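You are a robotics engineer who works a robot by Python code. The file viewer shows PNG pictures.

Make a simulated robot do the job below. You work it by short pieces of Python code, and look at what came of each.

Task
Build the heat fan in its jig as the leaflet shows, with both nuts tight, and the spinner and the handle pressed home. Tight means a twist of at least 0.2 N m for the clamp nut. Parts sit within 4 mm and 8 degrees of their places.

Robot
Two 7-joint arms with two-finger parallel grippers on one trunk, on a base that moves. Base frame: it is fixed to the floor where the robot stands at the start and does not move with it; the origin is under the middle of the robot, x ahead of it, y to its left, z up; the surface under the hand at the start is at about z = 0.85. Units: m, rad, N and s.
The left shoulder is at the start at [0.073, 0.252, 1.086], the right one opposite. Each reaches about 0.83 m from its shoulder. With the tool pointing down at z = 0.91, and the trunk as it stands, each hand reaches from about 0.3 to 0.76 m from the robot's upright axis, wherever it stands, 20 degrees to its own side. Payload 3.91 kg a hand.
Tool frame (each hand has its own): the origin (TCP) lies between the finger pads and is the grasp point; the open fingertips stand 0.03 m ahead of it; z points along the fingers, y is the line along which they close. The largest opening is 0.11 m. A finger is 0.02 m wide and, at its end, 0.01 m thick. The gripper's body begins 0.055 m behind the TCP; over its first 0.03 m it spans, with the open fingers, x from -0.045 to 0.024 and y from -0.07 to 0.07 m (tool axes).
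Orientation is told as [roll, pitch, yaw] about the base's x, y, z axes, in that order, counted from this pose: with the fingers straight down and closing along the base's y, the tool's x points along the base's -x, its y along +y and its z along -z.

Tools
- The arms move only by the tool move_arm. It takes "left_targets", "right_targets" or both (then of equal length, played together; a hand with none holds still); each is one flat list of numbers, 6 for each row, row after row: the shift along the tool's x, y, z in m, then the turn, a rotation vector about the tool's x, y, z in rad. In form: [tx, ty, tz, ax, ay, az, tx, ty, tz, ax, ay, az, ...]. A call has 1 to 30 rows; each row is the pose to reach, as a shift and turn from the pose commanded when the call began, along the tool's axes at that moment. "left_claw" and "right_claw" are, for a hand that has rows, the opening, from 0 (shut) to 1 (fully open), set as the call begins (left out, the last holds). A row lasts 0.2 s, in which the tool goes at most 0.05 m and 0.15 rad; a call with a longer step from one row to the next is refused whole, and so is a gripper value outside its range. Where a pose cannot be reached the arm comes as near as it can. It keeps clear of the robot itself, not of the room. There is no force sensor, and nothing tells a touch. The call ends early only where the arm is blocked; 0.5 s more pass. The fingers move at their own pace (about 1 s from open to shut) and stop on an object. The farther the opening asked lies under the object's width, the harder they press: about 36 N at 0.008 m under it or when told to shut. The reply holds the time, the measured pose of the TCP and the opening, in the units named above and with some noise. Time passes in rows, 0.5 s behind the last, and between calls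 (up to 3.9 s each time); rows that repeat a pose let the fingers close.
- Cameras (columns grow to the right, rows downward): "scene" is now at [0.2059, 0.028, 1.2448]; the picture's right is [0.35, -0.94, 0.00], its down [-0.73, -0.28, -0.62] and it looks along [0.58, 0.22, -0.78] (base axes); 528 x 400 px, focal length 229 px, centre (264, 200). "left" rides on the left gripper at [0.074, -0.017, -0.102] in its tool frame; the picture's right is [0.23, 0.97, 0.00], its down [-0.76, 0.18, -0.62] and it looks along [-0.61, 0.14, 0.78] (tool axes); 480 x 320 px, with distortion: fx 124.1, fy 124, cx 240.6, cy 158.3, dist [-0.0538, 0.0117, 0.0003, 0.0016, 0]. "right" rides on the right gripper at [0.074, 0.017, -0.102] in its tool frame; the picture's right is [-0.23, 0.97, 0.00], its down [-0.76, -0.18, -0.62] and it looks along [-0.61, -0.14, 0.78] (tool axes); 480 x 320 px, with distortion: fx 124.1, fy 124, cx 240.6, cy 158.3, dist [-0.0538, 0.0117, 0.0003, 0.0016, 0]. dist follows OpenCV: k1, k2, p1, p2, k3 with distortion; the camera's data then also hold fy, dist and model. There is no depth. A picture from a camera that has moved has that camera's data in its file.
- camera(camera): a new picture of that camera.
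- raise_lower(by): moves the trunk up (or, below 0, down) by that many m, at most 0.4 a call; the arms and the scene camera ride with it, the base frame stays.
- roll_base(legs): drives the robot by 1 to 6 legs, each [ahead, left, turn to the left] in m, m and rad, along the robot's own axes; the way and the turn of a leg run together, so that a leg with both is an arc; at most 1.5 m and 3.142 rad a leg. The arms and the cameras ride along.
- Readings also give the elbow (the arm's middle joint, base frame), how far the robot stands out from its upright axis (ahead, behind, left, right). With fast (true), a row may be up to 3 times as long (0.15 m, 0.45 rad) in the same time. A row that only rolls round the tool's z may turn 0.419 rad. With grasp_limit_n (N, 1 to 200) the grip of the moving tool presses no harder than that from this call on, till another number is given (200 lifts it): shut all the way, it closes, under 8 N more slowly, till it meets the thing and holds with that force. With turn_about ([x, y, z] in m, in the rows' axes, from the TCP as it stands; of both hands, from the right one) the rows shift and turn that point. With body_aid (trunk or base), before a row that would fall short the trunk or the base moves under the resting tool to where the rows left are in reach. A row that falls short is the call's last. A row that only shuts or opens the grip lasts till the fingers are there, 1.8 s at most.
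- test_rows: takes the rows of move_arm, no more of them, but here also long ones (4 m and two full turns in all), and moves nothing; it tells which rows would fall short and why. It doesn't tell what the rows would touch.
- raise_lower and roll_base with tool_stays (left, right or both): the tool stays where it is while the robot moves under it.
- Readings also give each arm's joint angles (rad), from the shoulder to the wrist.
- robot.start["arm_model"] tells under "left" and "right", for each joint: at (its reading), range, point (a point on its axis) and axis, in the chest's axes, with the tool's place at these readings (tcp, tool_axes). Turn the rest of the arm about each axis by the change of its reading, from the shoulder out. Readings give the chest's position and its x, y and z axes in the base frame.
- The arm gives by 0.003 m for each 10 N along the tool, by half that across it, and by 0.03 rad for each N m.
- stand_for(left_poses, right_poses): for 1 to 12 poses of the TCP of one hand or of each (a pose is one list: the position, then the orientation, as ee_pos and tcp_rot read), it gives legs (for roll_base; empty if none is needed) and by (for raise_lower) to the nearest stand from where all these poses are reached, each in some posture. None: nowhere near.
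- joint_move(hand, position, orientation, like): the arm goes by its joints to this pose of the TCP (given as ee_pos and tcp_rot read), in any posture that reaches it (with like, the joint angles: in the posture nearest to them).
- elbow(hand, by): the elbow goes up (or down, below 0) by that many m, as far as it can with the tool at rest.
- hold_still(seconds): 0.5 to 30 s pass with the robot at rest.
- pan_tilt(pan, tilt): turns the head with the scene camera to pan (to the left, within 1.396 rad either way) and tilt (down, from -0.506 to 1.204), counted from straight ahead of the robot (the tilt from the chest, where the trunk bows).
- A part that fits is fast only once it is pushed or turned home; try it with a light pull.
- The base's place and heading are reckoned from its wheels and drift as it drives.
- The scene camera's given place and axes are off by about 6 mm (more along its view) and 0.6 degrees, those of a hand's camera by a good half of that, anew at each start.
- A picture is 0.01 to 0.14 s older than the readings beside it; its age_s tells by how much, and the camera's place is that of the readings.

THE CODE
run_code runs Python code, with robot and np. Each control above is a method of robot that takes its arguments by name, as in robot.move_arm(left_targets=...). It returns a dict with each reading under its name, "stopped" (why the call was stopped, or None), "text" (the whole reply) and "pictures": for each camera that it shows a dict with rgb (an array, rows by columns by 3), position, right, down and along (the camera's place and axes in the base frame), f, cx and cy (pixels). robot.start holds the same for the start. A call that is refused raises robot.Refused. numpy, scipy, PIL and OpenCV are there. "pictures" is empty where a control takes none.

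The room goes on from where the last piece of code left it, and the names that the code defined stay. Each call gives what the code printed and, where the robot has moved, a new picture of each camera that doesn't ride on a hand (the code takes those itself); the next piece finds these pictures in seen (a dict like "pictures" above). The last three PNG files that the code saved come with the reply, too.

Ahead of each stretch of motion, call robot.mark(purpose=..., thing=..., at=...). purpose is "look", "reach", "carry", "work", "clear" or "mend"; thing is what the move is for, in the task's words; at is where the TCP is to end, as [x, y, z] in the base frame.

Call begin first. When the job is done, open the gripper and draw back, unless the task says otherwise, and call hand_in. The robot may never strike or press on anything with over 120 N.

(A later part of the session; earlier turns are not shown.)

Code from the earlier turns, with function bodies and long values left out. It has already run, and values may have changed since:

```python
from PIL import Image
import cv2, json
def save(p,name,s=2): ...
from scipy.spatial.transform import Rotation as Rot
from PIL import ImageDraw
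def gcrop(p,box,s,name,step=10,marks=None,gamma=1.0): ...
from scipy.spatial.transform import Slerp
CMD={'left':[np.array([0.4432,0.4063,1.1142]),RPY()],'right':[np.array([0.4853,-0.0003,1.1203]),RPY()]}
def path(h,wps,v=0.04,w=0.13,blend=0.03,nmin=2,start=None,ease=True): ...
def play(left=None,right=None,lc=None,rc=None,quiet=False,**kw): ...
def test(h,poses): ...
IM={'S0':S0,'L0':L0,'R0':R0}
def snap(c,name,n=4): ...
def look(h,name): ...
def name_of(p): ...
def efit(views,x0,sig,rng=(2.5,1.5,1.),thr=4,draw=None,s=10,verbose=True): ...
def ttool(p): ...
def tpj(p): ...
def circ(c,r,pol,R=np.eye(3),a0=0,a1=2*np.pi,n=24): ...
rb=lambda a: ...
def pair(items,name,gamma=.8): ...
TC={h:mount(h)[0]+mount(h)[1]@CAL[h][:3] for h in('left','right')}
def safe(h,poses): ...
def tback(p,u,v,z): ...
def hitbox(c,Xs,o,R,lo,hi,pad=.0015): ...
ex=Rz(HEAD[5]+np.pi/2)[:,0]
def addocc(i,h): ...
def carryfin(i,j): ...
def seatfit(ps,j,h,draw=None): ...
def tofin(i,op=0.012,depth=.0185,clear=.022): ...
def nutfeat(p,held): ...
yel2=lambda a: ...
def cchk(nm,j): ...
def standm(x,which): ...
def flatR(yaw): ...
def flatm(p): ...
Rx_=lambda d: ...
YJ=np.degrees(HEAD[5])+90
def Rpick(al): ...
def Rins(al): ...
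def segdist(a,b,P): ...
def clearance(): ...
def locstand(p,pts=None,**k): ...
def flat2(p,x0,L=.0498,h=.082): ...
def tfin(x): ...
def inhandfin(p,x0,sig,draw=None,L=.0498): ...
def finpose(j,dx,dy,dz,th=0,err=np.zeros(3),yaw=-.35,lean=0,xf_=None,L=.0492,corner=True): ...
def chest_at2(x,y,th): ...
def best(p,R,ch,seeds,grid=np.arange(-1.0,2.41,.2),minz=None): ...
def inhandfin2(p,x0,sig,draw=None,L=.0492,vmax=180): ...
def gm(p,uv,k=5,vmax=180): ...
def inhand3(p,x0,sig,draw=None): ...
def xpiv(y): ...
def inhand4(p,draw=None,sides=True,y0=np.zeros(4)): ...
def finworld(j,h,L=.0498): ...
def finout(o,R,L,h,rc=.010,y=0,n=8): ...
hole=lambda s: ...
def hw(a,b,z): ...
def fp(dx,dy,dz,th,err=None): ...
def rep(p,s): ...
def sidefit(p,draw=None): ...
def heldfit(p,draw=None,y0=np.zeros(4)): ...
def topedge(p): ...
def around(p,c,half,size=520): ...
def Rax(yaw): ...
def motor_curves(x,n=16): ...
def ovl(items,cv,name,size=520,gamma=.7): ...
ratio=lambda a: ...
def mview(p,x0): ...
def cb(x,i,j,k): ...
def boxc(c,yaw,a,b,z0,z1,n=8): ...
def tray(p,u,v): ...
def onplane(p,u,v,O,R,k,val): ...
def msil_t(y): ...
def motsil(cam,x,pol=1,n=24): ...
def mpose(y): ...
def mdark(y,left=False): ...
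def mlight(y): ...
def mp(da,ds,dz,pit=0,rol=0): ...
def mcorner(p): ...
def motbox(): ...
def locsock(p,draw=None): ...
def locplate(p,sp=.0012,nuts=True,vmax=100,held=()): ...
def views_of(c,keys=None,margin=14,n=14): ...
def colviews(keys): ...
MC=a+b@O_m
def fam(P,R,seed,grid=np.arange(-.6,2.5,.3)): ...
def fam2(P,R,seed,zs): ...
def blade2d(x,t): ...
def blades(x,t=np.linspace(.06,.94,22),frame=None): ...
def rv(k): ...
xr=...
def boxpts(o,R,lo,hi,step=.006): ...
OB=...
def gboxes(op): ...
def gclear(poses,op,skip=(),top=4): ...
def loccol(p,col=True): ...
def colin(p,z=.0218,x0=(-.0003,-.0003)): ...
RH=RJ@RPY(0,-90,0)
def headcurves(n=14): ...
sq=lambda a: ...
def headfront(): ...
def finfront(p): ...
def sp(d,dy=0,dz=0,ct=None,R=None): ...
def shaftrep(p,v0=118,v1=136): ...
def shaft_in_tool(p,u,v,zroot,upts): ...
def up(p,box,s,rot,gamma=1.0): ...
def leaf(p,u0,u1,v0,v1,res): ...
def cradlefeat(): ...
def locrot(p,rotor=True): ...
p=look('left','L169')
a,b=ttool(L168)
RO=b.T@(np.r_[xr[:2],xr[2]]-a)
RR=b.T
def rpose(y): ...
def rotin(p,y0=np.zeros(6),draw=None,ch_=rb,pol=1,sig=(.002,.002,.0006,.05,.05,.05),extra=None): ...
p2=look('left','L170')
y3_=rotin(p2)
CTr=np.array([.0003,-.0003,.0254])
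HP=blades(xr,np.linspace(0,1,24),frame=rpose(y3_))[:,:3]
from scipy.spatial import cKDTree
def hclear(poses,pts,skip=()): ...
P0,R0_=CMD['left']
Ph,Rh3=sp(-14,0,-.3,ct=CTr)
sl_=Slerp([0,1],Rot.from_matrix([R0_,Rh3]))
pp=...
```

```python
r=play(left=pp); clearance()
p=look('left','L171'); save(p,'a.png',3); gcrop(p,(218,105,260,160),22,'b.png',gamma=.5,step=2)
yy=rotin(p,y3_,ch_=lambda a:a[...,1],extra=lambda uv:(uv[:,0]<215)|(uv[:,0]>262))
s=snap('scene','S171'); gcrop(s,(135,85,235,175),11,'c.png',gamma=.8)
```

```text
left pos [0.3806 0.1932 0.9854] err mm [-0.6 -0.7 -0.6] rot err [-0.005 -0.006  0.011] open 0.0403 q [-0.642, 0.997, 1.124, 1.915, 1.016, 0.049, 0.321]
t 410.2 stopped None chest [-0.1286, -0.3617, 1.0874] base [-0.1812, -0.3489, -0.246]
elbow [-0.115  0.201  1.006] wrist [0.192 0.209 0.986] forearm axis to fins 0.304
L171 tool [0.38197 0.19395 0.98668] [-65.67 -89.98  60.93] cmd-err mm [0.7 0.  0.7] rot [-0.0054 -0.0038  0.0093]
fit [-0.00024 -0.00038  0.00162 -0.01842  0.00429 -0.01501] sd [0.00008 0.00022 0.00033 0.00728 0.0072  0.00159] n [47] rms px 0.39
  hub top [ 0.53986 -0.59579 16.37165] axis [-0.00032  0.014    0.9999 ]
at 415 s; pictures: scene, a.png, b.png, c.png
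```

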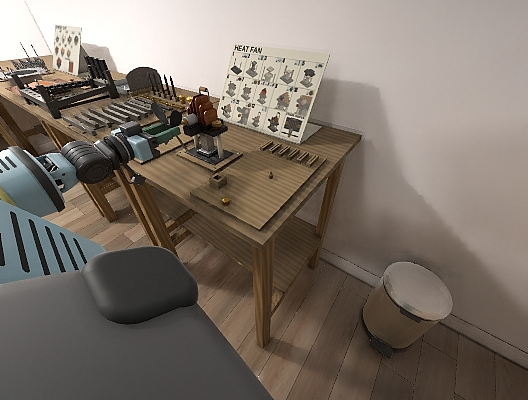

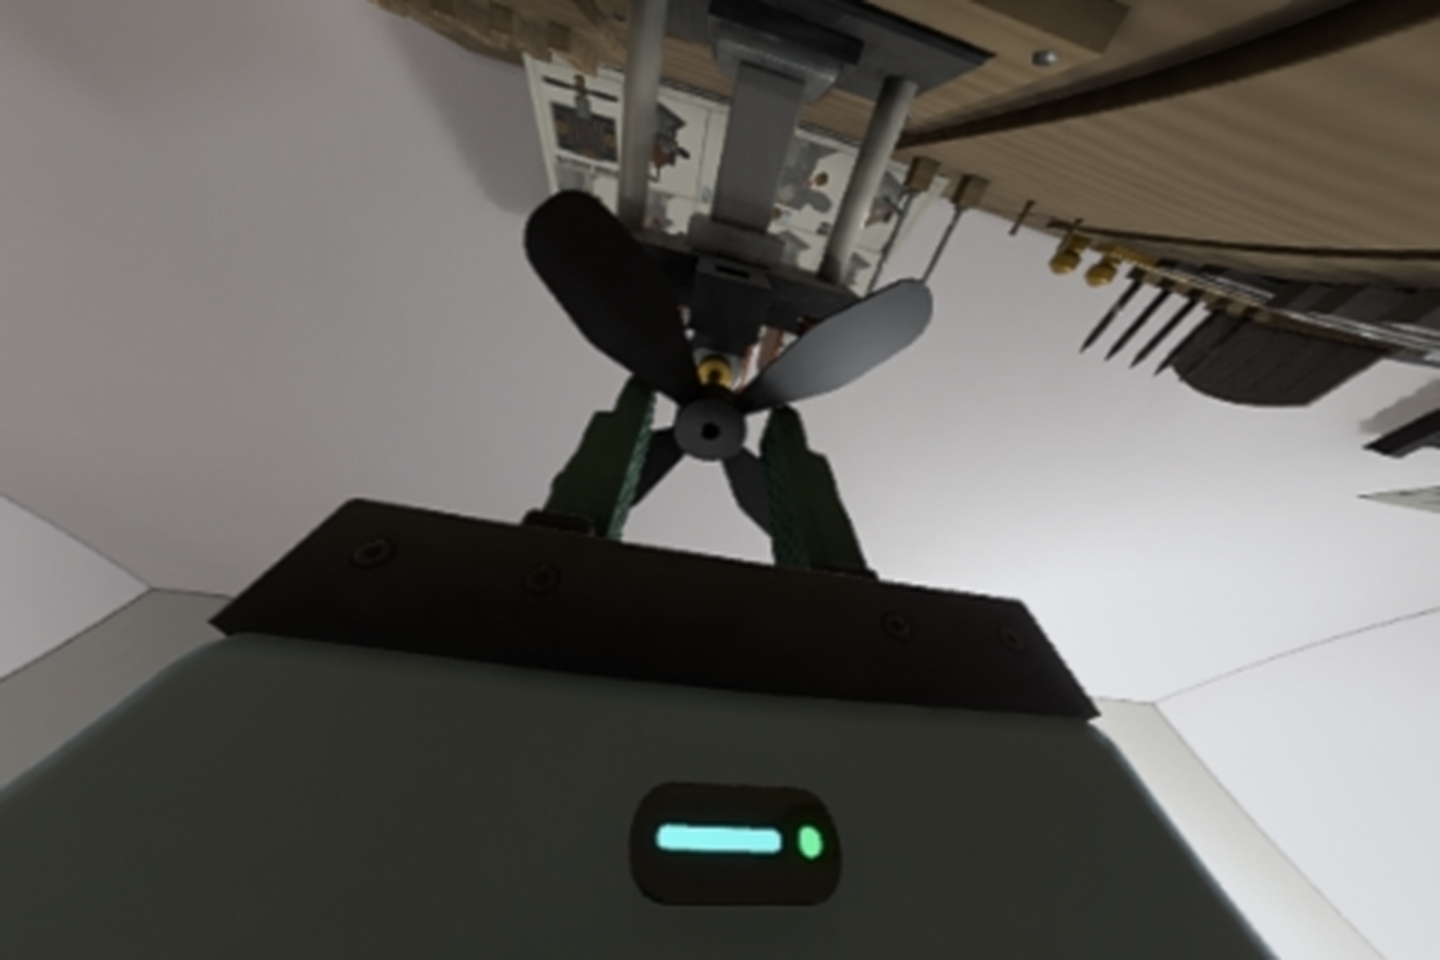

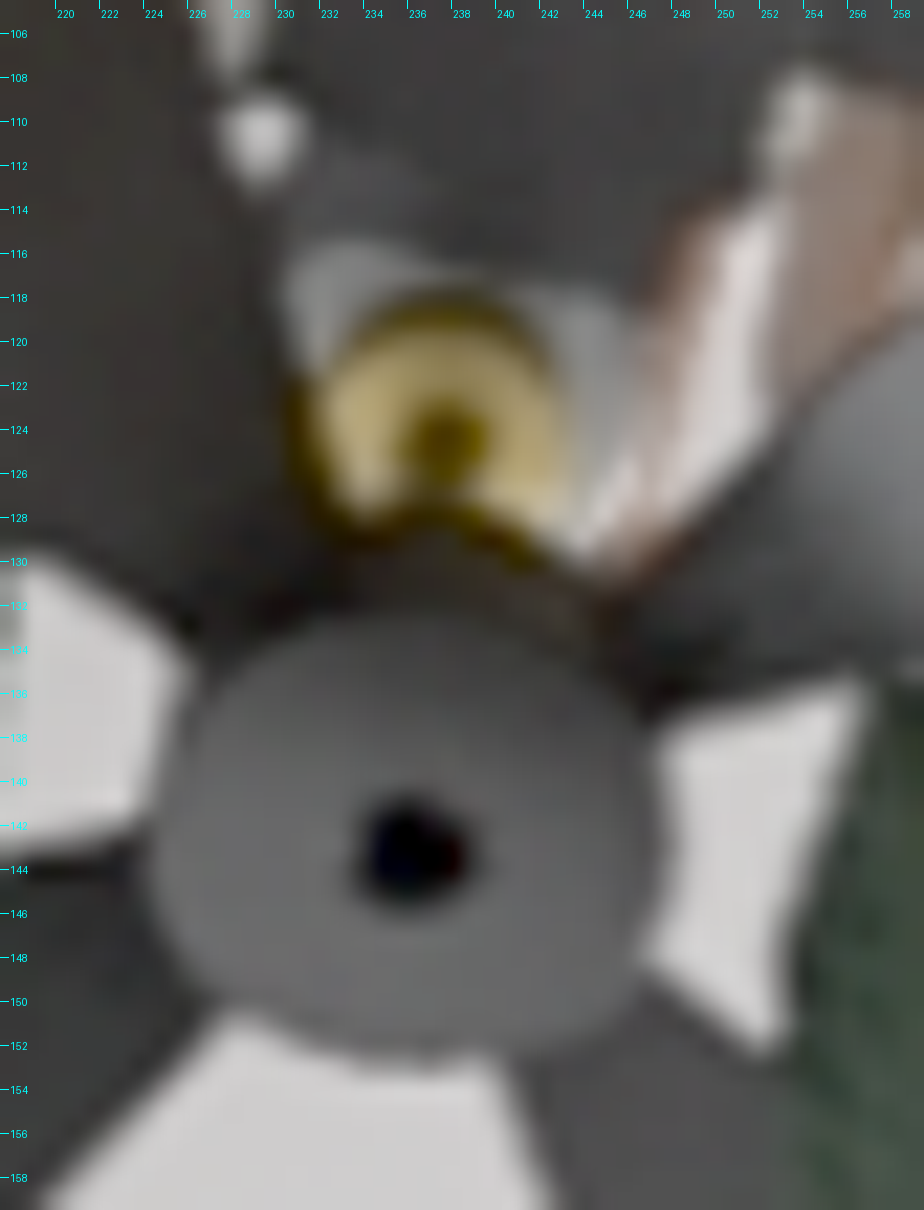

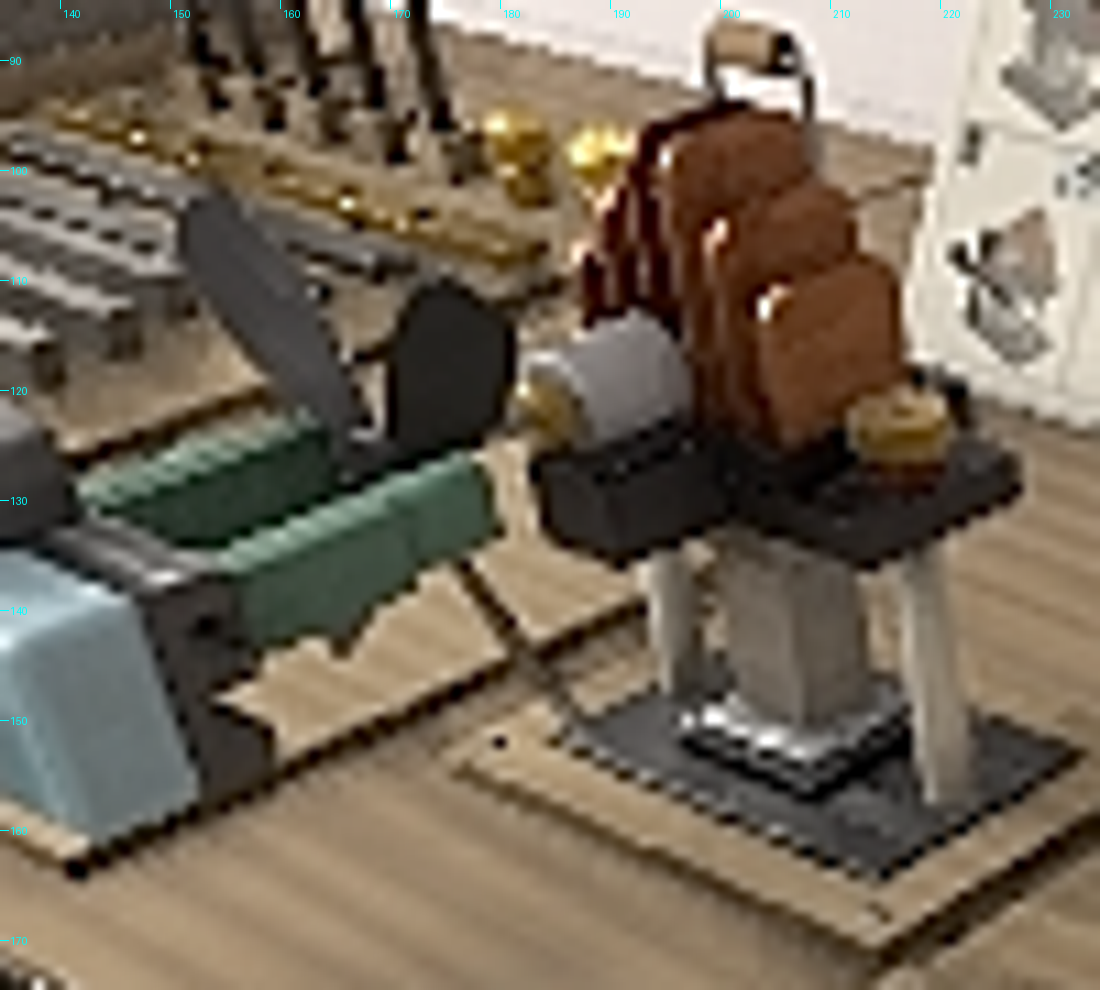

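```python
p=L171
xb_=efit([(p,'g',lambda x:circ(np.r_[x[:2],.0156],x[2],1,n=16),tpj(p))],[.0003,-.0003,.003],[.002,.002,.001],rng=(1.5,1,1),thr=2)
def plateline(p,us):
    img=p['rgb'].astype(float)[...,2]; out=[]
    for u in us:
        col=img[108:132,u]; g=np.diff(col); k=np.argmax(g[:16] if p is not L163 else g[:18]); gg=g[k-1:k+2].clip(0,None); out.append(108+k+.5+(gg@[-1,0,1])/gg.sum())
    return np.round(out,2)
for q,zr in ((L161,.0713),(L162,.0653),(L163,.0577),(L171,.0711)):
    us=[232,233,234,235,241,242,243]; v=plateline(q,us); print(name_of(q),v,np.round([tback(q,u,v_,zr)[0]*1e3 for u,v_ in zip(us,v)],2))
xk=efit([(p,yel2,lambda x:circ(np.r_[x[:2],.0633],x[2],-1,a0=-1.5,a1=1.6,n=18),tpj(p))],[0,-.0003,.008],[.002,.002,.0002],rng=(1.5,1,1),thr=2,draw='a.png')
xk=efit([(L165,yel2,lambda x:circ(np.r_[x[:2],.0212],x[2],-1,a0=-1.5,a1=1.6,n=18),tpj(p))],[-.001,-.0015,.008],[.002,.002,.0002],rng=(1.5,1,1),thr=2)
print(tback(p,237.75,124.55,.0633))
```

```text
fit [ 0.00029 -0.00035  0.00316] sd [0.00011 0.00011 0.00008] n [16] rms px 0.14
L161 [115.35 113.63 113.28 113.15 114.13 114.38 114.59] [ 8.28 10.87 11.64 12.11 12.65 12.63 12.66]
L162 [116.87 116.79 117.17 117.33 118.57 118.7  119.13] [8.45 8.85 8.65 8.74 8.9  9.03 8.76]
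L163 [119.4  119.37 119.53 119.71 120.85 121.26 121.38] [8.08 8.4  8.48 8.54 8.8  8.57 8.7 ]
L171 [115.95 115.62 115.55 120.55 120.98 117.28 117.82] [7.54 8.29 8.69 2.13 3.41 8.82 8.4 ]
fit [-0.00043  0.00006  0.00752] sd [0.00032 0.00016 0.00024] n [17] rms px 0.25
fit [-0.00216 -0.00088  0.0078 ] sd [0.00021 0.00012 0.00015] n [18] rms px 0.26
[0.0006  0.00022 0.0633 ]
at 415 s; pictures: a.png
```

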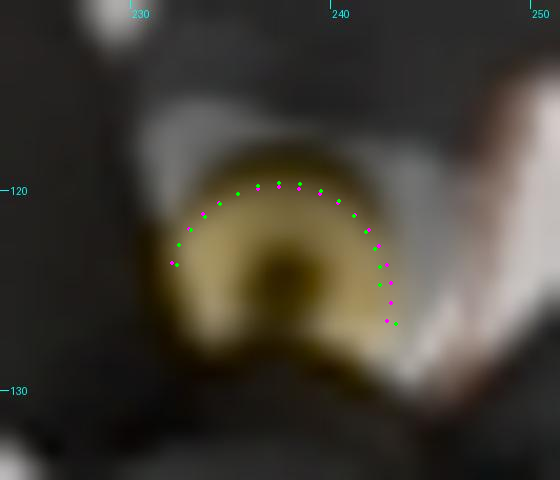

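```python
CTr=np.array([.0003,-.00035,.0256])
r=play(left=path('left',[sp(-2.5,.5,.4,ct=CTr)],v=.005))
p=look('left','L172')
def rotchk(p,d):
    zr=.0256+(31.7-d)*1e-3; img=p['rgb'].astype(float)[...,2]; out=[]
    us=[233,234,235,241,242,243]
    for u in us:
        v0=int(tpj(p)(0,np.array([[.009,(u-237.5)*.0015,zr]]))[0,1]); col=img[v0-3:v0+5,u]; g=np.diff(col); k=np.argmax(g[1:-1])+1; gg=g[k-1:k+2].clip(0,None); out.append(v0-3+k+.5+(gg@[-1,0,1])/gg.sum())
    print(np.round(out,2),'shaft x',np.round([tback(p,u,v_,zr)[0]*1e3-9.1 for u,v_ in zip(us,out)],2))
    efit([(p,yel2,lambda x:circ(np.r_[x[:2],zr-.0078],x[2],-1,a0=-1.1,a1=1.2,n=14),tpj(p))],[0,-.0003,.0076],[.002,.002,.0001],rng=(1.5,1,1),thr=2)
rotchk(p,-2.5); gcrop(p,(218,105,260,160),22,'b.png',gamma=.5,step=2)
```

```text
left pos [0.3933 0.1937 0.9877] err mm [0.8 0.1 1. ] rot err [-0.005 -0.004  0.01 ] open 0.0403 q [-0.597, 1.025, 1.098, 1.888, 1.016, 0.03, 0.318]
t 418.2 stopped None chest [-0.1286, -0.3617, 1.0874] base [-0.1812, -0.3489, -0.246]
L172 tool [0.39356 0.19325 0.98759] [ 58.19 -89.98 -62.9 ] cmd-err mm [ 1.  -0.3  0.9] rot [-0.0047 -0.0039  0.0097]
[118.24 118.26 118.33 119.41 119.68 120.26] shaft x [-0.06  0.2   0.4   0.76  0.7   0.25]
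fit [-0.       0.00012  0.00754] sd [0.00019 0.00021 0.00011] n [13] rms px 0.34
at 420 s; pictures: scene, b.png
```

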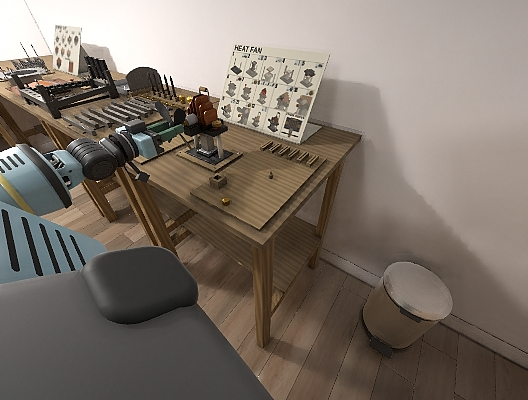

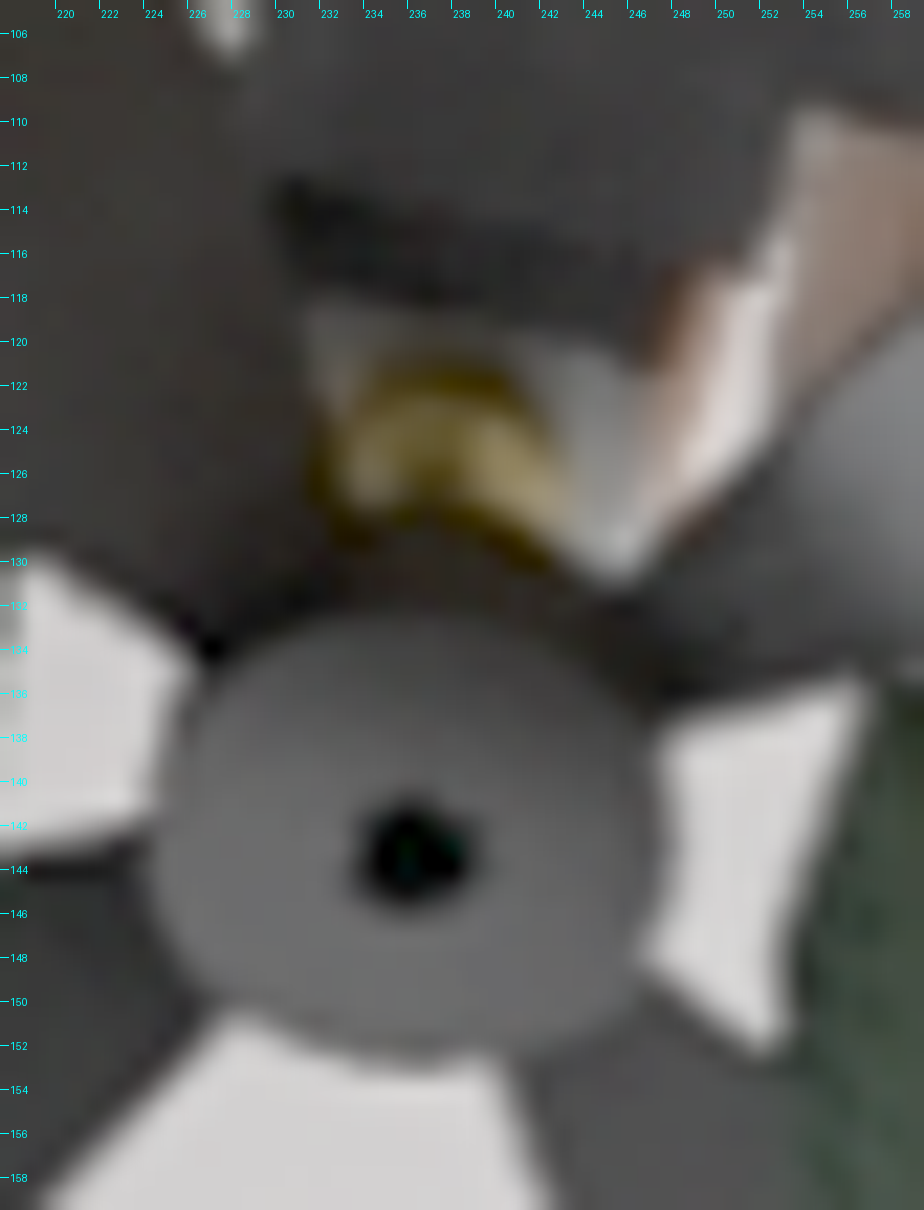

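```python
def facewarp(p,zr,x0=.0,half=(.014,.024),res=.0002,cx=.012):
    xs=np.arange(cx+half[0],cx-half[0],-res); ys=np.arange(-half[1],half[1],res); Y,X_=np.meshgrid(ys,xs)
    uv=tpj(p)(0,np.c_[X_.ravel(),Y.ravel(),np.full(X_.size,zr)]).reshape(X_.shape+(2,)).astype(np.float32)
    return cv2.remap(p['rgb'],uv[...,0],uv[...,1],cv2.INTER_CUBIC),xs,ys
ims=[]
for q,zr in ((L162,.0653),(L163,.0577),(L171,.0711),(L172,.0598)):
    w,xs,ys=facewarp(q,zr); ims.append(w); g=w.astype(float)[...,0]
    out=[]
    for xx in (.0105,.012,.0135):
        i=np.argmin(abs(xs-xx)); row=g[i-2:i+3].mean(0); m=(ys>.009)&(ys<.016); d=np.gradient(row); k=np.where(m)[0][np.argmax(d[m])]; out.append(ys[k]*1e3)
    print(name_of(q),np.round(out,2))
im=Image.fromarray((255*(np.vstack([np.hstack(ims[:2]),np.hstack(ims[2:])])/255.)**.5).astype(np.uint8)); im=im.resize((im.width*3,im.height*3),Image.BICUBIC); d=ImageDraw.Draw(im)
for k in (0,1):
    for yy in (-.00035,.0125): x=(k*len(ys)+np.argmin(abs(ys-yy)))*3; d.line([x,0,x,im.height],fill=(0,255,255))
im.save('a.png')
```

```text
L162 [15.2 15.2 15.2]
L163 [14.4 15.  15. ]
L171 [15.2 14.8 14.4]
L172 [14.4 14.  13.4]
at 420 s; pictures: a.png
```

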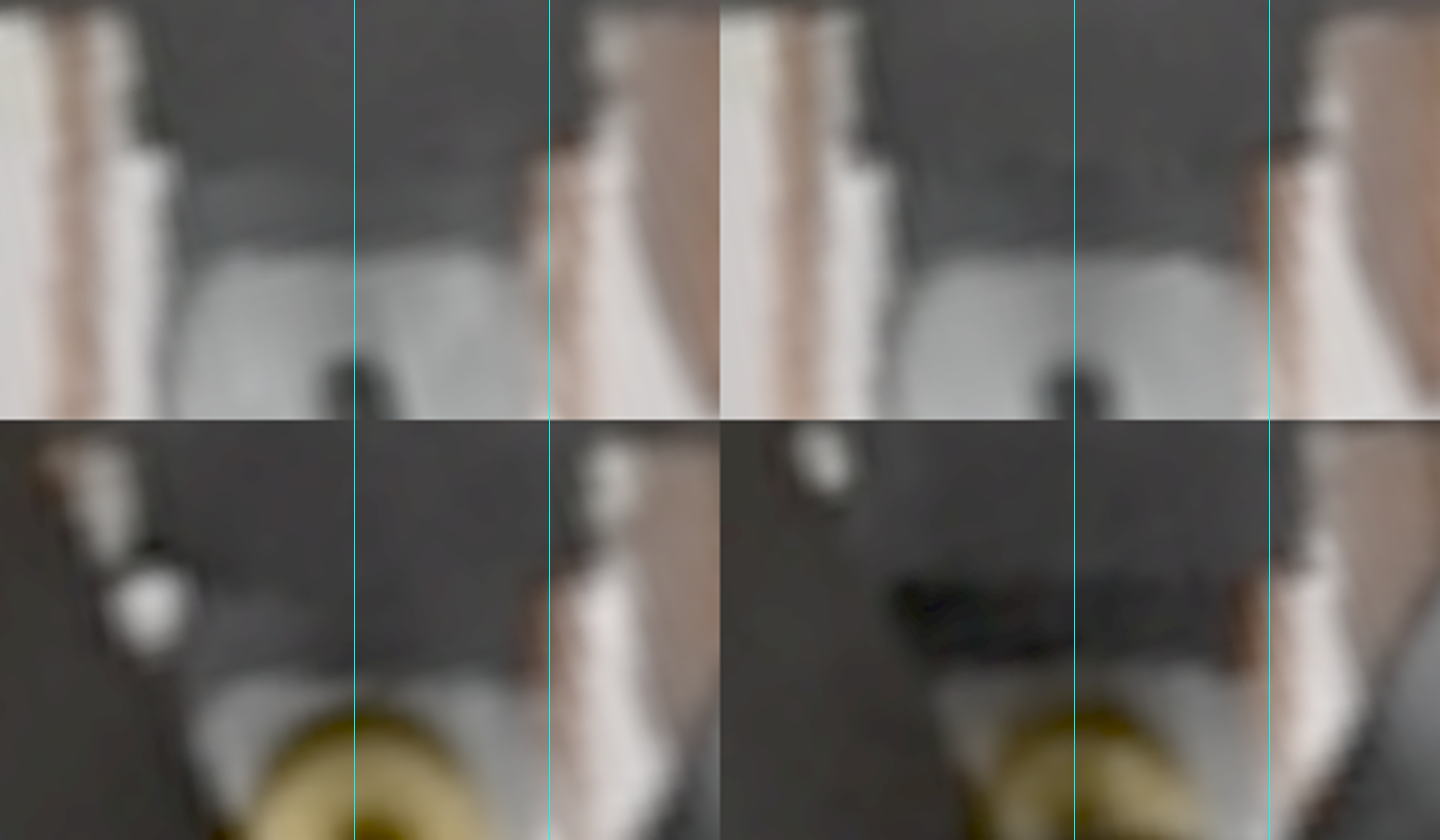

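```python
seq=[(-1,.35,.4),(.7,.35,.4),(2.2,.3,.4),(3.6,.3,.4),(5,.25,.4),(5.6,.25,.4)]
r=play(left=[sp(*s_,ct=CTr) for s_ in seq])
p=look('left','L173'); rotchk(p,5.6); gcrop(p,(218,105,260,160),22,'b.png',gamma=.5,step=2)
xb_=efit([(p,'g',lambda x:circ(np.r_[x[:2],.0156],x[2],1,n=16),tpj(p))],[.0003,-.0003,.003],[.002,.002,.001],rng=(1.5,1,1),thr=2)
yy2=rotin(p,yy,ch_=lambda a:a[...,1],extra=lambda uv:(uv[:,0]<215)|(uv[:,0]>262))
```

```text
left pos [0.3998 0.1928 0.9863] err mm [-0.8  0.1 -0.4] rot err [-0.005 -0.005  0.007] open 0.0403 q [-0.562, 1.04, 1.075, 1.873, 1.012, 0.019, 0.312]
t 423.6 stopped None chest [-0.1287, -0.3617, 1.0874] base [-0.1812, -0.3489, -0.246]
L173 tool [0.40115 0.19268 0.98723] [ 129.35  -89.98 -134.15] cmd-err mm [ 0.6 -0.   0.5] rot [-0.0047 -0.0042  0.0081]
[120.61 120.7  120.8  122.21 122.33 122.5 ] shaft x [0.11 0.28 0.43 0.35 0.48 0.54]
fit [0.00018 0.00054 0.0076 ] sd [0.0002  0.00053 0.0001 ] n [6] rms px 0.21
fit [ 0.00021 -0.0003   0.00312] sd [0.00011 0.0001  0.00008] n [16] rms px 0.13
Traceback (most recent call last):
  File "code272", line 5, in <module>
    yy2=rotin(p,yy,ch_=lambda a:a[...,1],extra=lambda uv:(uv[:,0]<215)|(uv[:,0]>262))
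  File "code265", line 9, in rotin
    M=f(y0); uv=tpj(p)(0,M[:,:3]); m=gm(p,uv,6,vmax=172)
  File "code265", line 8, in f
    M=blades(xr,np.linspace(.03,.97,34),frame=rpose(y)); M[:,9]=pol; return M
                                              ~~~~~^^^
  File "code265", line 5, in rpose
    def rpose(y): return RO+y[:3], Rot.from_rotvec(y[3:6]).as_matrix()@RR
                            ~^^^^
TypeError: 'float' object is not subscriptable
at 426 s; pictures: scene, b.png
```

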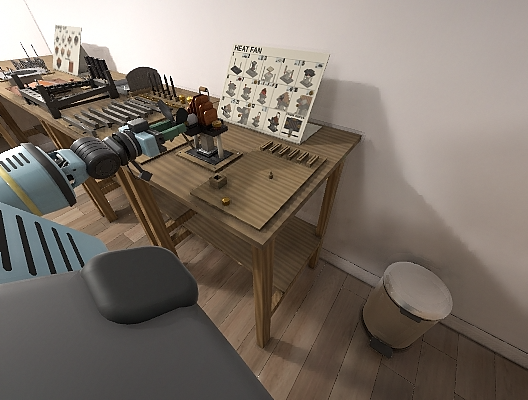

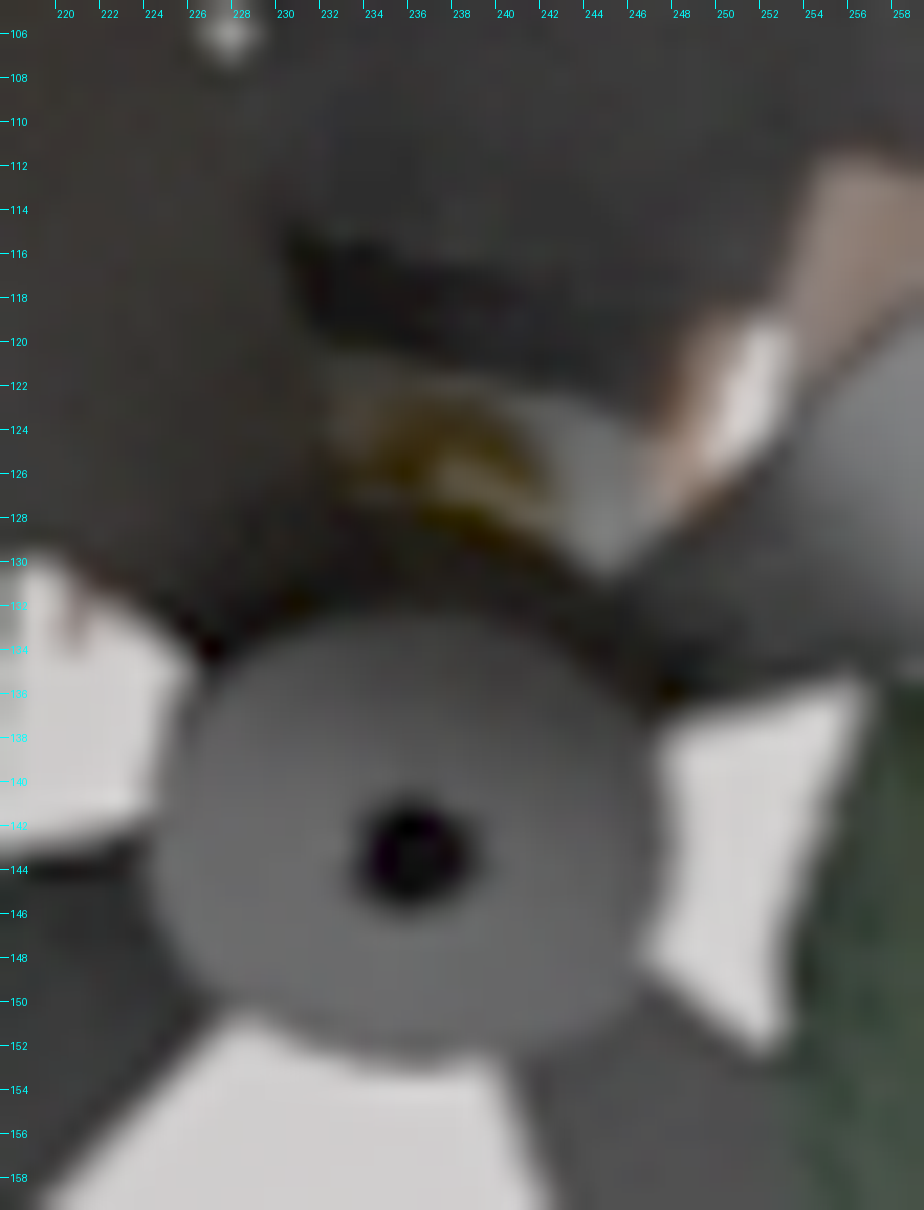

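```python
def rl(t): return RH@Rot.from_rotvec([0,0,np.radians(t)]).as_matrix()
seq=[(8,.15,.4,-4),(11,.05,.4,-12),(14,-.05,.4,-20),(17,-.15,.4,-28),(19.5,-.25,.4,-36),(21.5,-.3,.4,-42),(23.2,-.35,.4,-44.5),(24.5,-.4,.4,-44.5)]
pp=[sp(*s_[:3],ct=CTr,R=rl(s_[3])) for s_ in seq]; gclear(pp,.041,skip=('rotor',))
r=play(left=safe('left',pp))
p=look('left','L174'); s=snap('scene','S174'); pair([(p,(200,100,280,175),10),(s,(150,85,220,160),10)],'a.png',gamma=.6)
xb_=efit([(p,'g',lambda x:circ(np.r_[x[:2],.0156],x[2],1,n=16),tpj(p))],[.0003,-.0003,.003],[.002,.002,.001],rng=(1.5,1,1),thr=2)
```

```text
[(('head', 'f+'), np.float64(0.0), 7), (('motor', 'f-'), np.float64(5.0), 7), (('motor', 'f+'), np.float64(9.6), 7), (('collar', 'f-'), np.float64(10.0), 4)]
left pos [0.4179 0.1904 0.9855] err mm [-1.5 -0.3 -0.9] rot err [-0.009 -0.004  0.009] open 0.0403 q [-0.445, 1.065, 1.005, 1.834, 1.377, -0.024, 0.705]
t 429.6 stopped None chest [-0.1303, -0.3614, 1.0865] base [-0.1813, -0.3489, -0.246]
L174 tool [0.4171  0.1914  0.98783] [-89.98 -45.05  85.43] cmd-err mm [-2.3  0.7  1.4] rot [-0.0129 -0.0031  0.0124]
fit [-0.00045 -0.00049  0.00341] sd [0.00019 0.00015 0.00012] n [15] rms px 0.47
at 433 s; pictures: scene, a.png
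```

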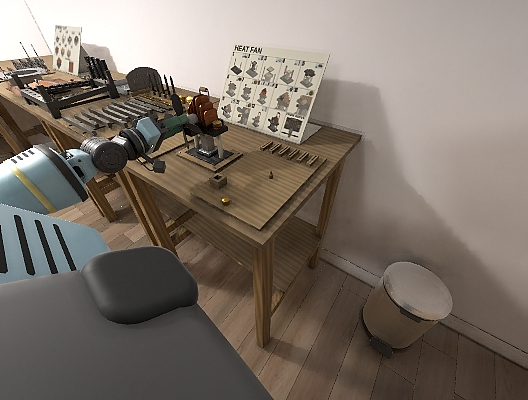

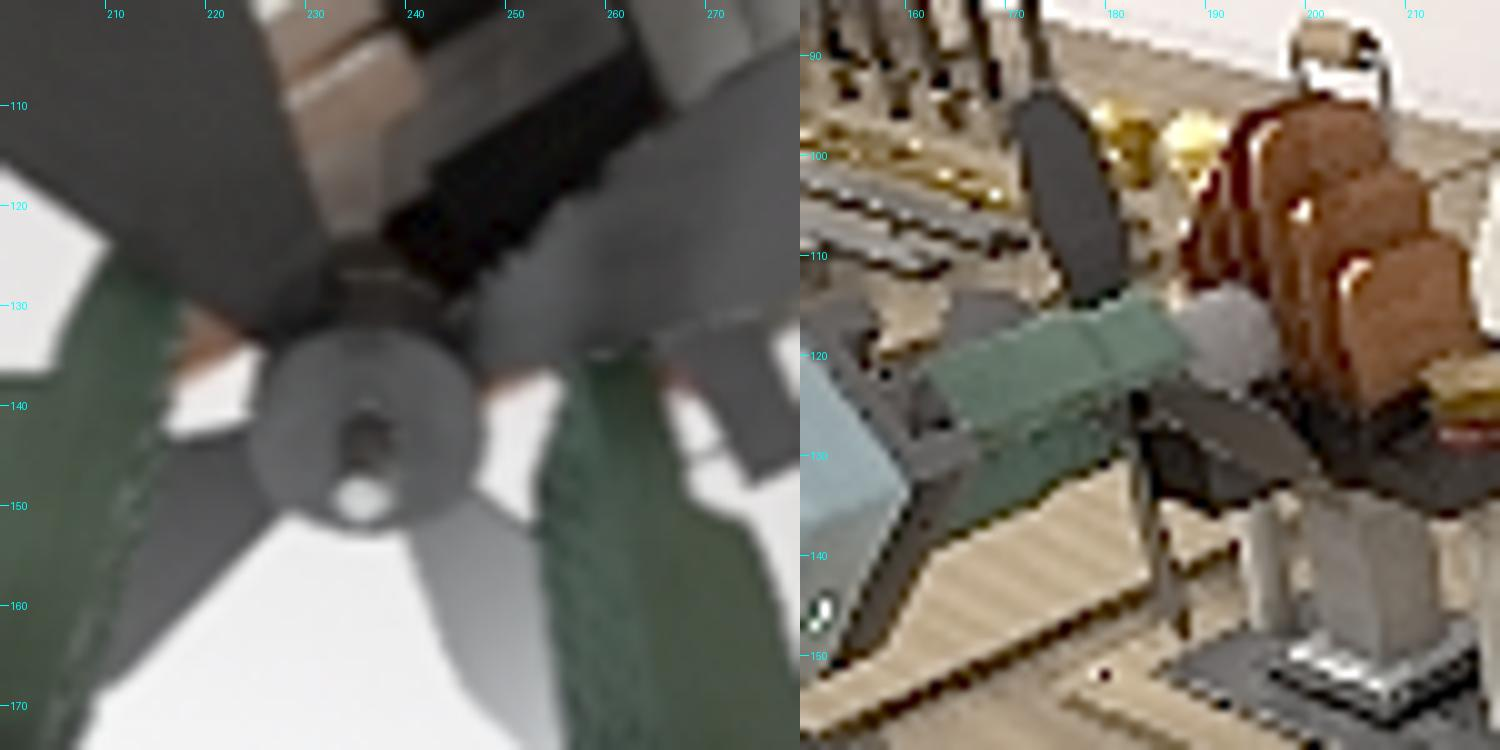

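```python
p=L174; img=p['rgb'].astype(float).mean(2)
for v in range(138,155): print(v,' '.join('%3d'%k for k in img[v,230:242]))
sub=img[146:153,231:241]; w=np.clip(sub-110,0,None); ut,vt=(w*np.arange(231,241)).sum()/w.sum(),(w*np.arange(146,153)[:,None]).sum()/w.sum(); print(ut,vt)
for q in (L173,p):
    xo=efit([(q,lambda a:a[...,1],lambda x:np.vstack([circ(np.r_[x[:2],.0156],x[2],-1,a0=-.7,a1=.7,n=8),circ(np.r_[x[:2],.0156],x[2],1,a0=np.pi-.3,a1=np.pi+.3,n=5),circ(np.r_[x[:2],.0156],x[2],1,a0=np.pi/2-.2,a1=np.pi/2+.25,n=4),circ(np.r_[x[:2],.0156],x[2],1,a0=-np.pi/2-.25,a1=-np.pi/2+.2,n=4)]),tpj(q))],[.0003,-.0003,.0125],[.002,.002,.001],rng=(1.5,1,1),thr=2)
A,d=tray(p,ut,vt)
for x_ in (.0003,.0006,.001): print(x_,(A+d*(x_-A[0])/d[0])*1e3)
def rotin2(p,y0): return rotin(p,y0,ch_=lambda a:a[...,1],extra=lambda uv:(uv[:,0]<215)|(uv[:,0]>262)|(uv[:,1]>150))
ya=rotin2(L173,y3_); yb=rotin2(p,y3_); save(p,'a.png',3)
```

```text
138  45  45  42  40  38  36  36  36  40  42  42  42
139  45  45  43  41  37  36  38  37  36  42  42  42
140  47  47  45  41  36  38  46  45  36  39  42  41
141  48  45  43  41  36  27  21  25  36  39  40  40
142  48  46  45  38  24  16  15  15  18  30  38  39
143  47  47  46  36  21  19  21  20  21  37  42  39
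144  48  48  46  37  22  22  25  25  22  32  40  40
145  49  50  48  38  25  24  28  31  31  35  40  41
146  50  50  49  41  25  21  24  33  43  47  44  43
147  53  53  50  39  39  57  55  47  51  58  51  47
148  54  53  50  56 105 150 144 110  84  63  50  48
149  53  52  53  87 152 171 171 158 120  75  51  48
150  50  48  52  83 147 180 184 168 124  73  51  48
151  88  59  49  58 100 149 159 120  79  52  48  51
152 180 131 101  78  64  80  83  60  58  65  61  63
153 227 217 207 181 146 139 126 115 139 154 118  82
154 228 228 229 227 227 229 228 227 229 221 164  94
235.53929807217008 149.65694513099356
fit [ 0.00015 -0.00063  0.01269] sd [0.0001  0.00011 0.00008] n [20] rms px 0.22
fit [ 0.00035 -0.00065  0.01277] sd [0.0001  0.0001  0.00007] n [20] rms px 0.17
0.0003 [ 0.3     -0.8016   4.17992]
0.0006 [ 0.6     -0.85025  3.74241]
0.001 [ 1.      -0.91512  3.15907]
fit [-0.00035 -0.00081  0.00185 -0.0289   0.00856 -0.01406] sd [0.00008 0.00012 0.0002  0.00525 0.00416 0.00141] n [63] rms px 0.39
  hub top [ 0.42821 -1.03308 16.59898] axis [0.00402 0.02444 0.99969]
fit [-0.00043 -0.00086  0.00202 -0.02915  0.01057 -0.01337] sd [0.00008 0.00013 0.0002  0.0059  0.00407 0.00165] n [62] rms px 0.47
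  hub top [ 0.34841 -1.0843  16.76494] axis [0.00603 0.02467 0.99968]
at 433 s; pictures: a.png
```

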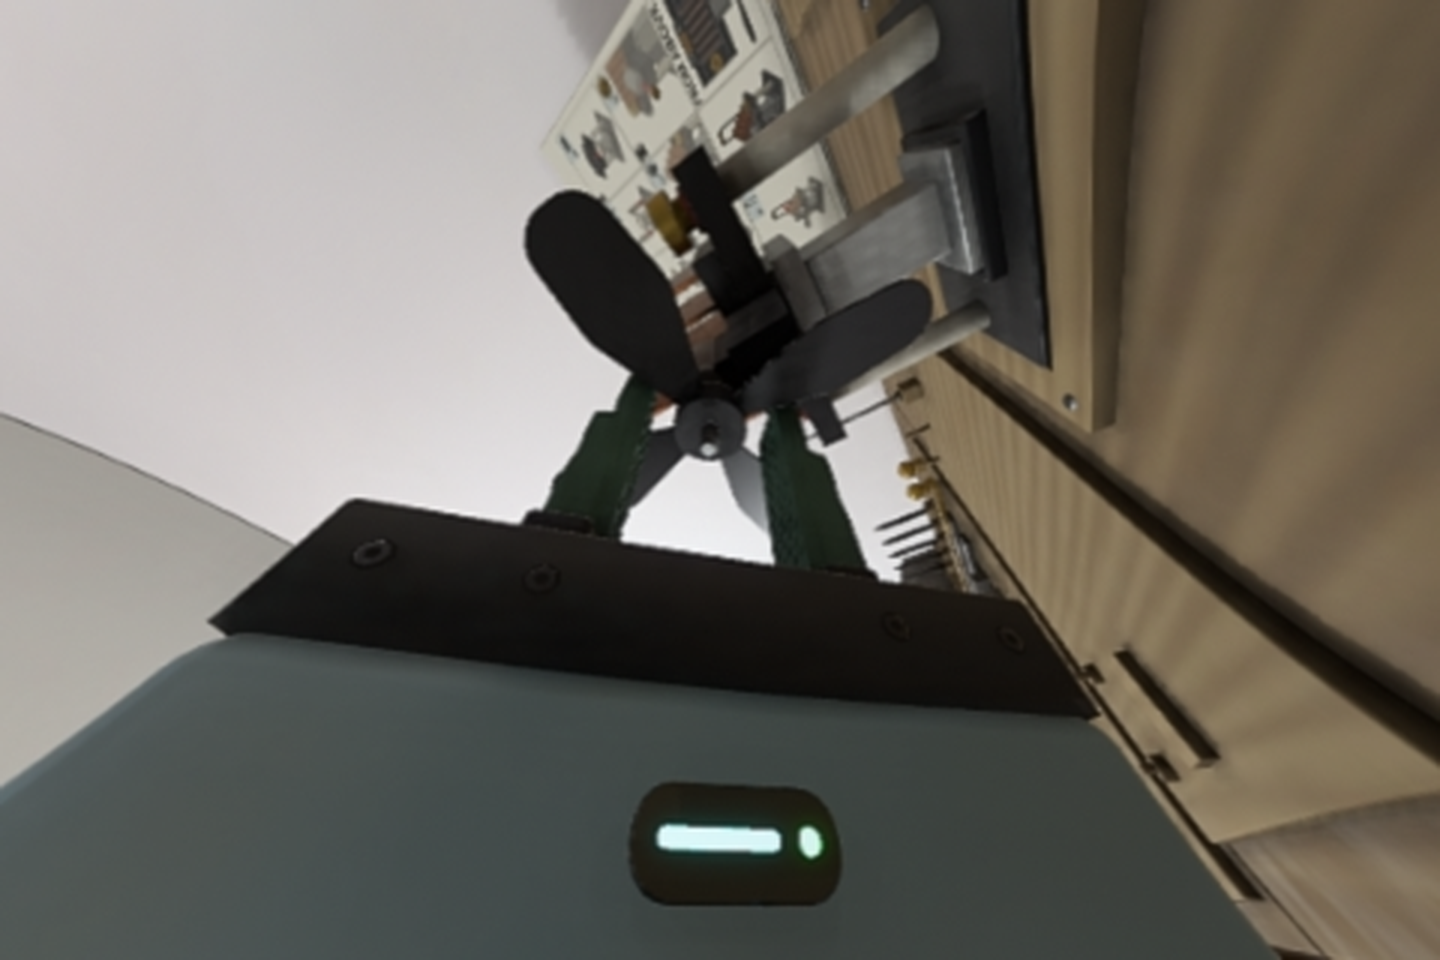

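```python
SPN=np.array([.3474,-.025])
def spcurves(c,r=.0095,hc=.012,hd=.005):
    return [circ([*c,.86],r,0,n=28)[:,:3],circ([*c,.86+hc],r,0,n=28)[:,:3],np.vstack([circ([*c,.86+hc+hd*np.sin(t)],r*np.cos(t),0,n=16)[:,:3] for t in (.6,1.1,1.57)])]
c3=np.r_[SPN,.868]
ovl([(L150,c3,22),(L152,c3,20),(L149,c3,20),(L157,c3,20),(L141,c3,12),(IM['S70'],c3,12)],spcurves(SPN),'a.png',gamma=.7)
pair([around(L150,c3,22,700),around(L157,c3,20,700)],'b.png')
```

```text
at 433 s; pictures: a.png, b.png
```

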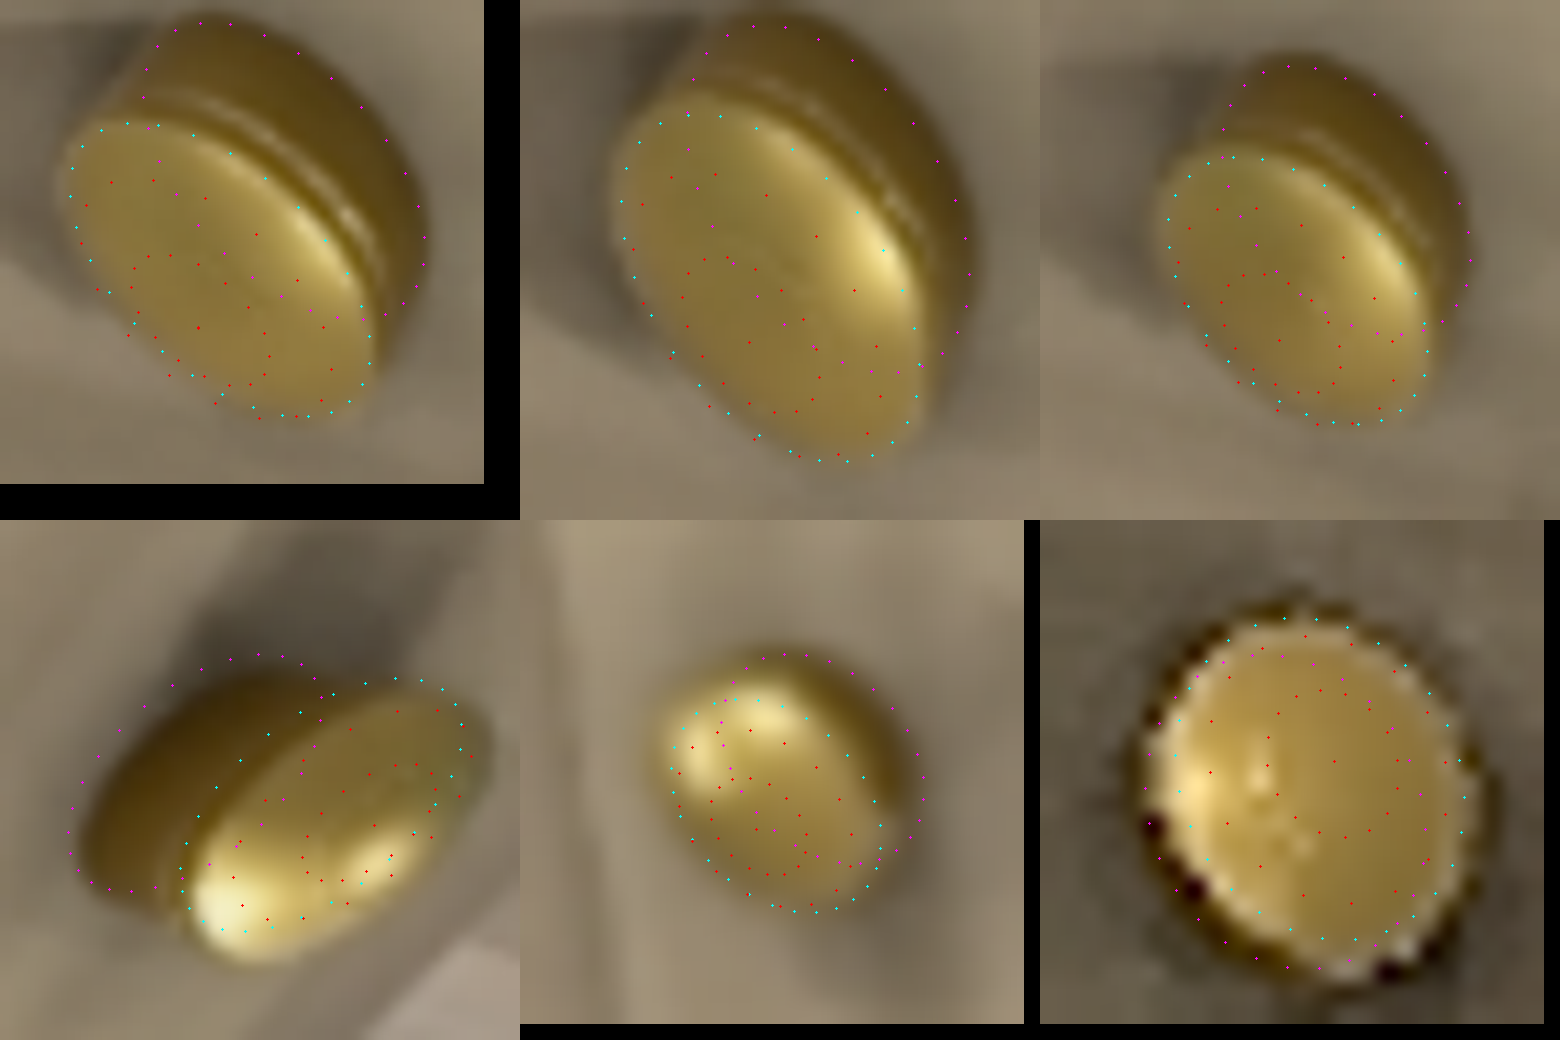

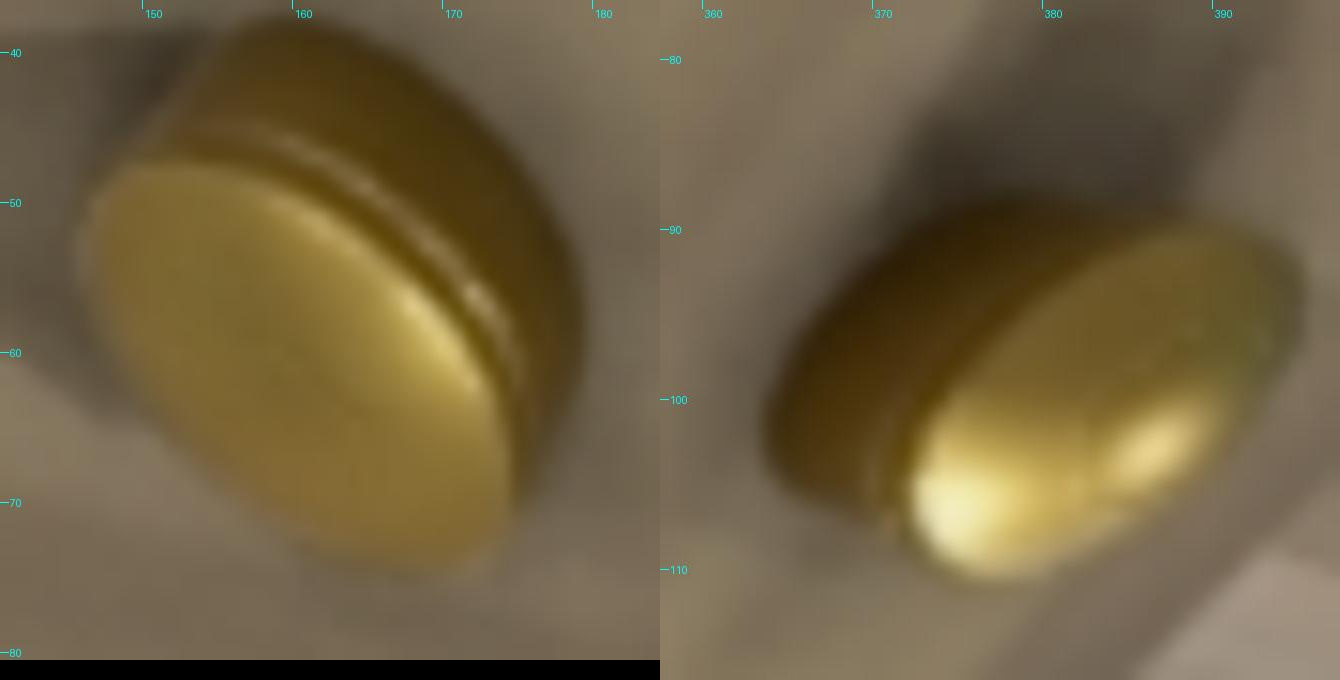

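```python
def shiftfit(pa,pb,box):
    x0,y0,x1,y1=box; A=pa['rgb'][y0:y1,x0:x1].astype(np.float32).mean(2); B=pb['rgb'][y0:y1,x0:x1].astype(np.float32).mean(2)
    w=np.eye(2,3,dtype=np.float32); cc,w=cv2.findTransformECC(A,B,w,cv2.MOTION_TRANSLATION,(3,100,1e-5),None,3); return np.round(w[:,2],2),round(cc,3)
print('fins',shiftfit(S171,S174,(196,92,220,122)),'nut/ear',shiftfit(S171,S174,(208,118,230,138)),'base',shiftfit(S171,S174,(200,148,245,172)),'leaflet',shiftfit(S171,S174,(225,70,280,120)))
robot.mark(purpose='clear',thing='rotor',at=[float(v) for v in sp(-20,ct=CTr)[0]])
r=play(left=[sp(23.2,-.4,.4,ct=CTr,R=rl(-44.5))],lc=.054)
p=look('left','L175'); s=snap('scene','S175'); pair([(p,(200,100,280,175),10),(s,(150,85,220,160),10)],'a.png',gamma=.6)
print('fins',shiftfit(S171,s,(196,92,220,122)),'nut/ear',shiftfit(S171,s,(208,118,230,138)),'base',shiftfit(S171,s,(200,148,245,172)))
```

```text
fins (array([0.1 , 0.07], dtype=float32), 0.995) nut/ear (array([0.13, 0.12], dtype=float32), 0.987) base (array([0.11, 0.08], dtype=float32), 0.966) leaflet (array([0.07, 0.11], dtype=float32), 0.996)
left pos [0.4185 0.1909 0.9872] err mm [0.4 0.1 0.8] rot err [-0.001 -0.007  0.013] open 0.0542 q [-0.422, 1.058, 0.995, 1.836, 1.361, -0.035, 0.7]
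t 434.4 stopped None chest [-0.1298, -0.3614, 1.0865] base [-0.1812, -0.3489, -0.246]
L175 tool [0.41846 0.19174 0.98722] [-90.17 -45.73  85.56] cmd-err mm [0.4 1.  0.8] rot [-0.0013 -0.0064  0.0124]
fins (array([0.02, 0.03], dtype=float32), 0.998) nut/ear (array([0.  , 0.06], dtype=float32), 0.995) base (array([0.07, 0.03], dtype=float32), 0.978)
at 434 s; pictures: scene, a.png
```

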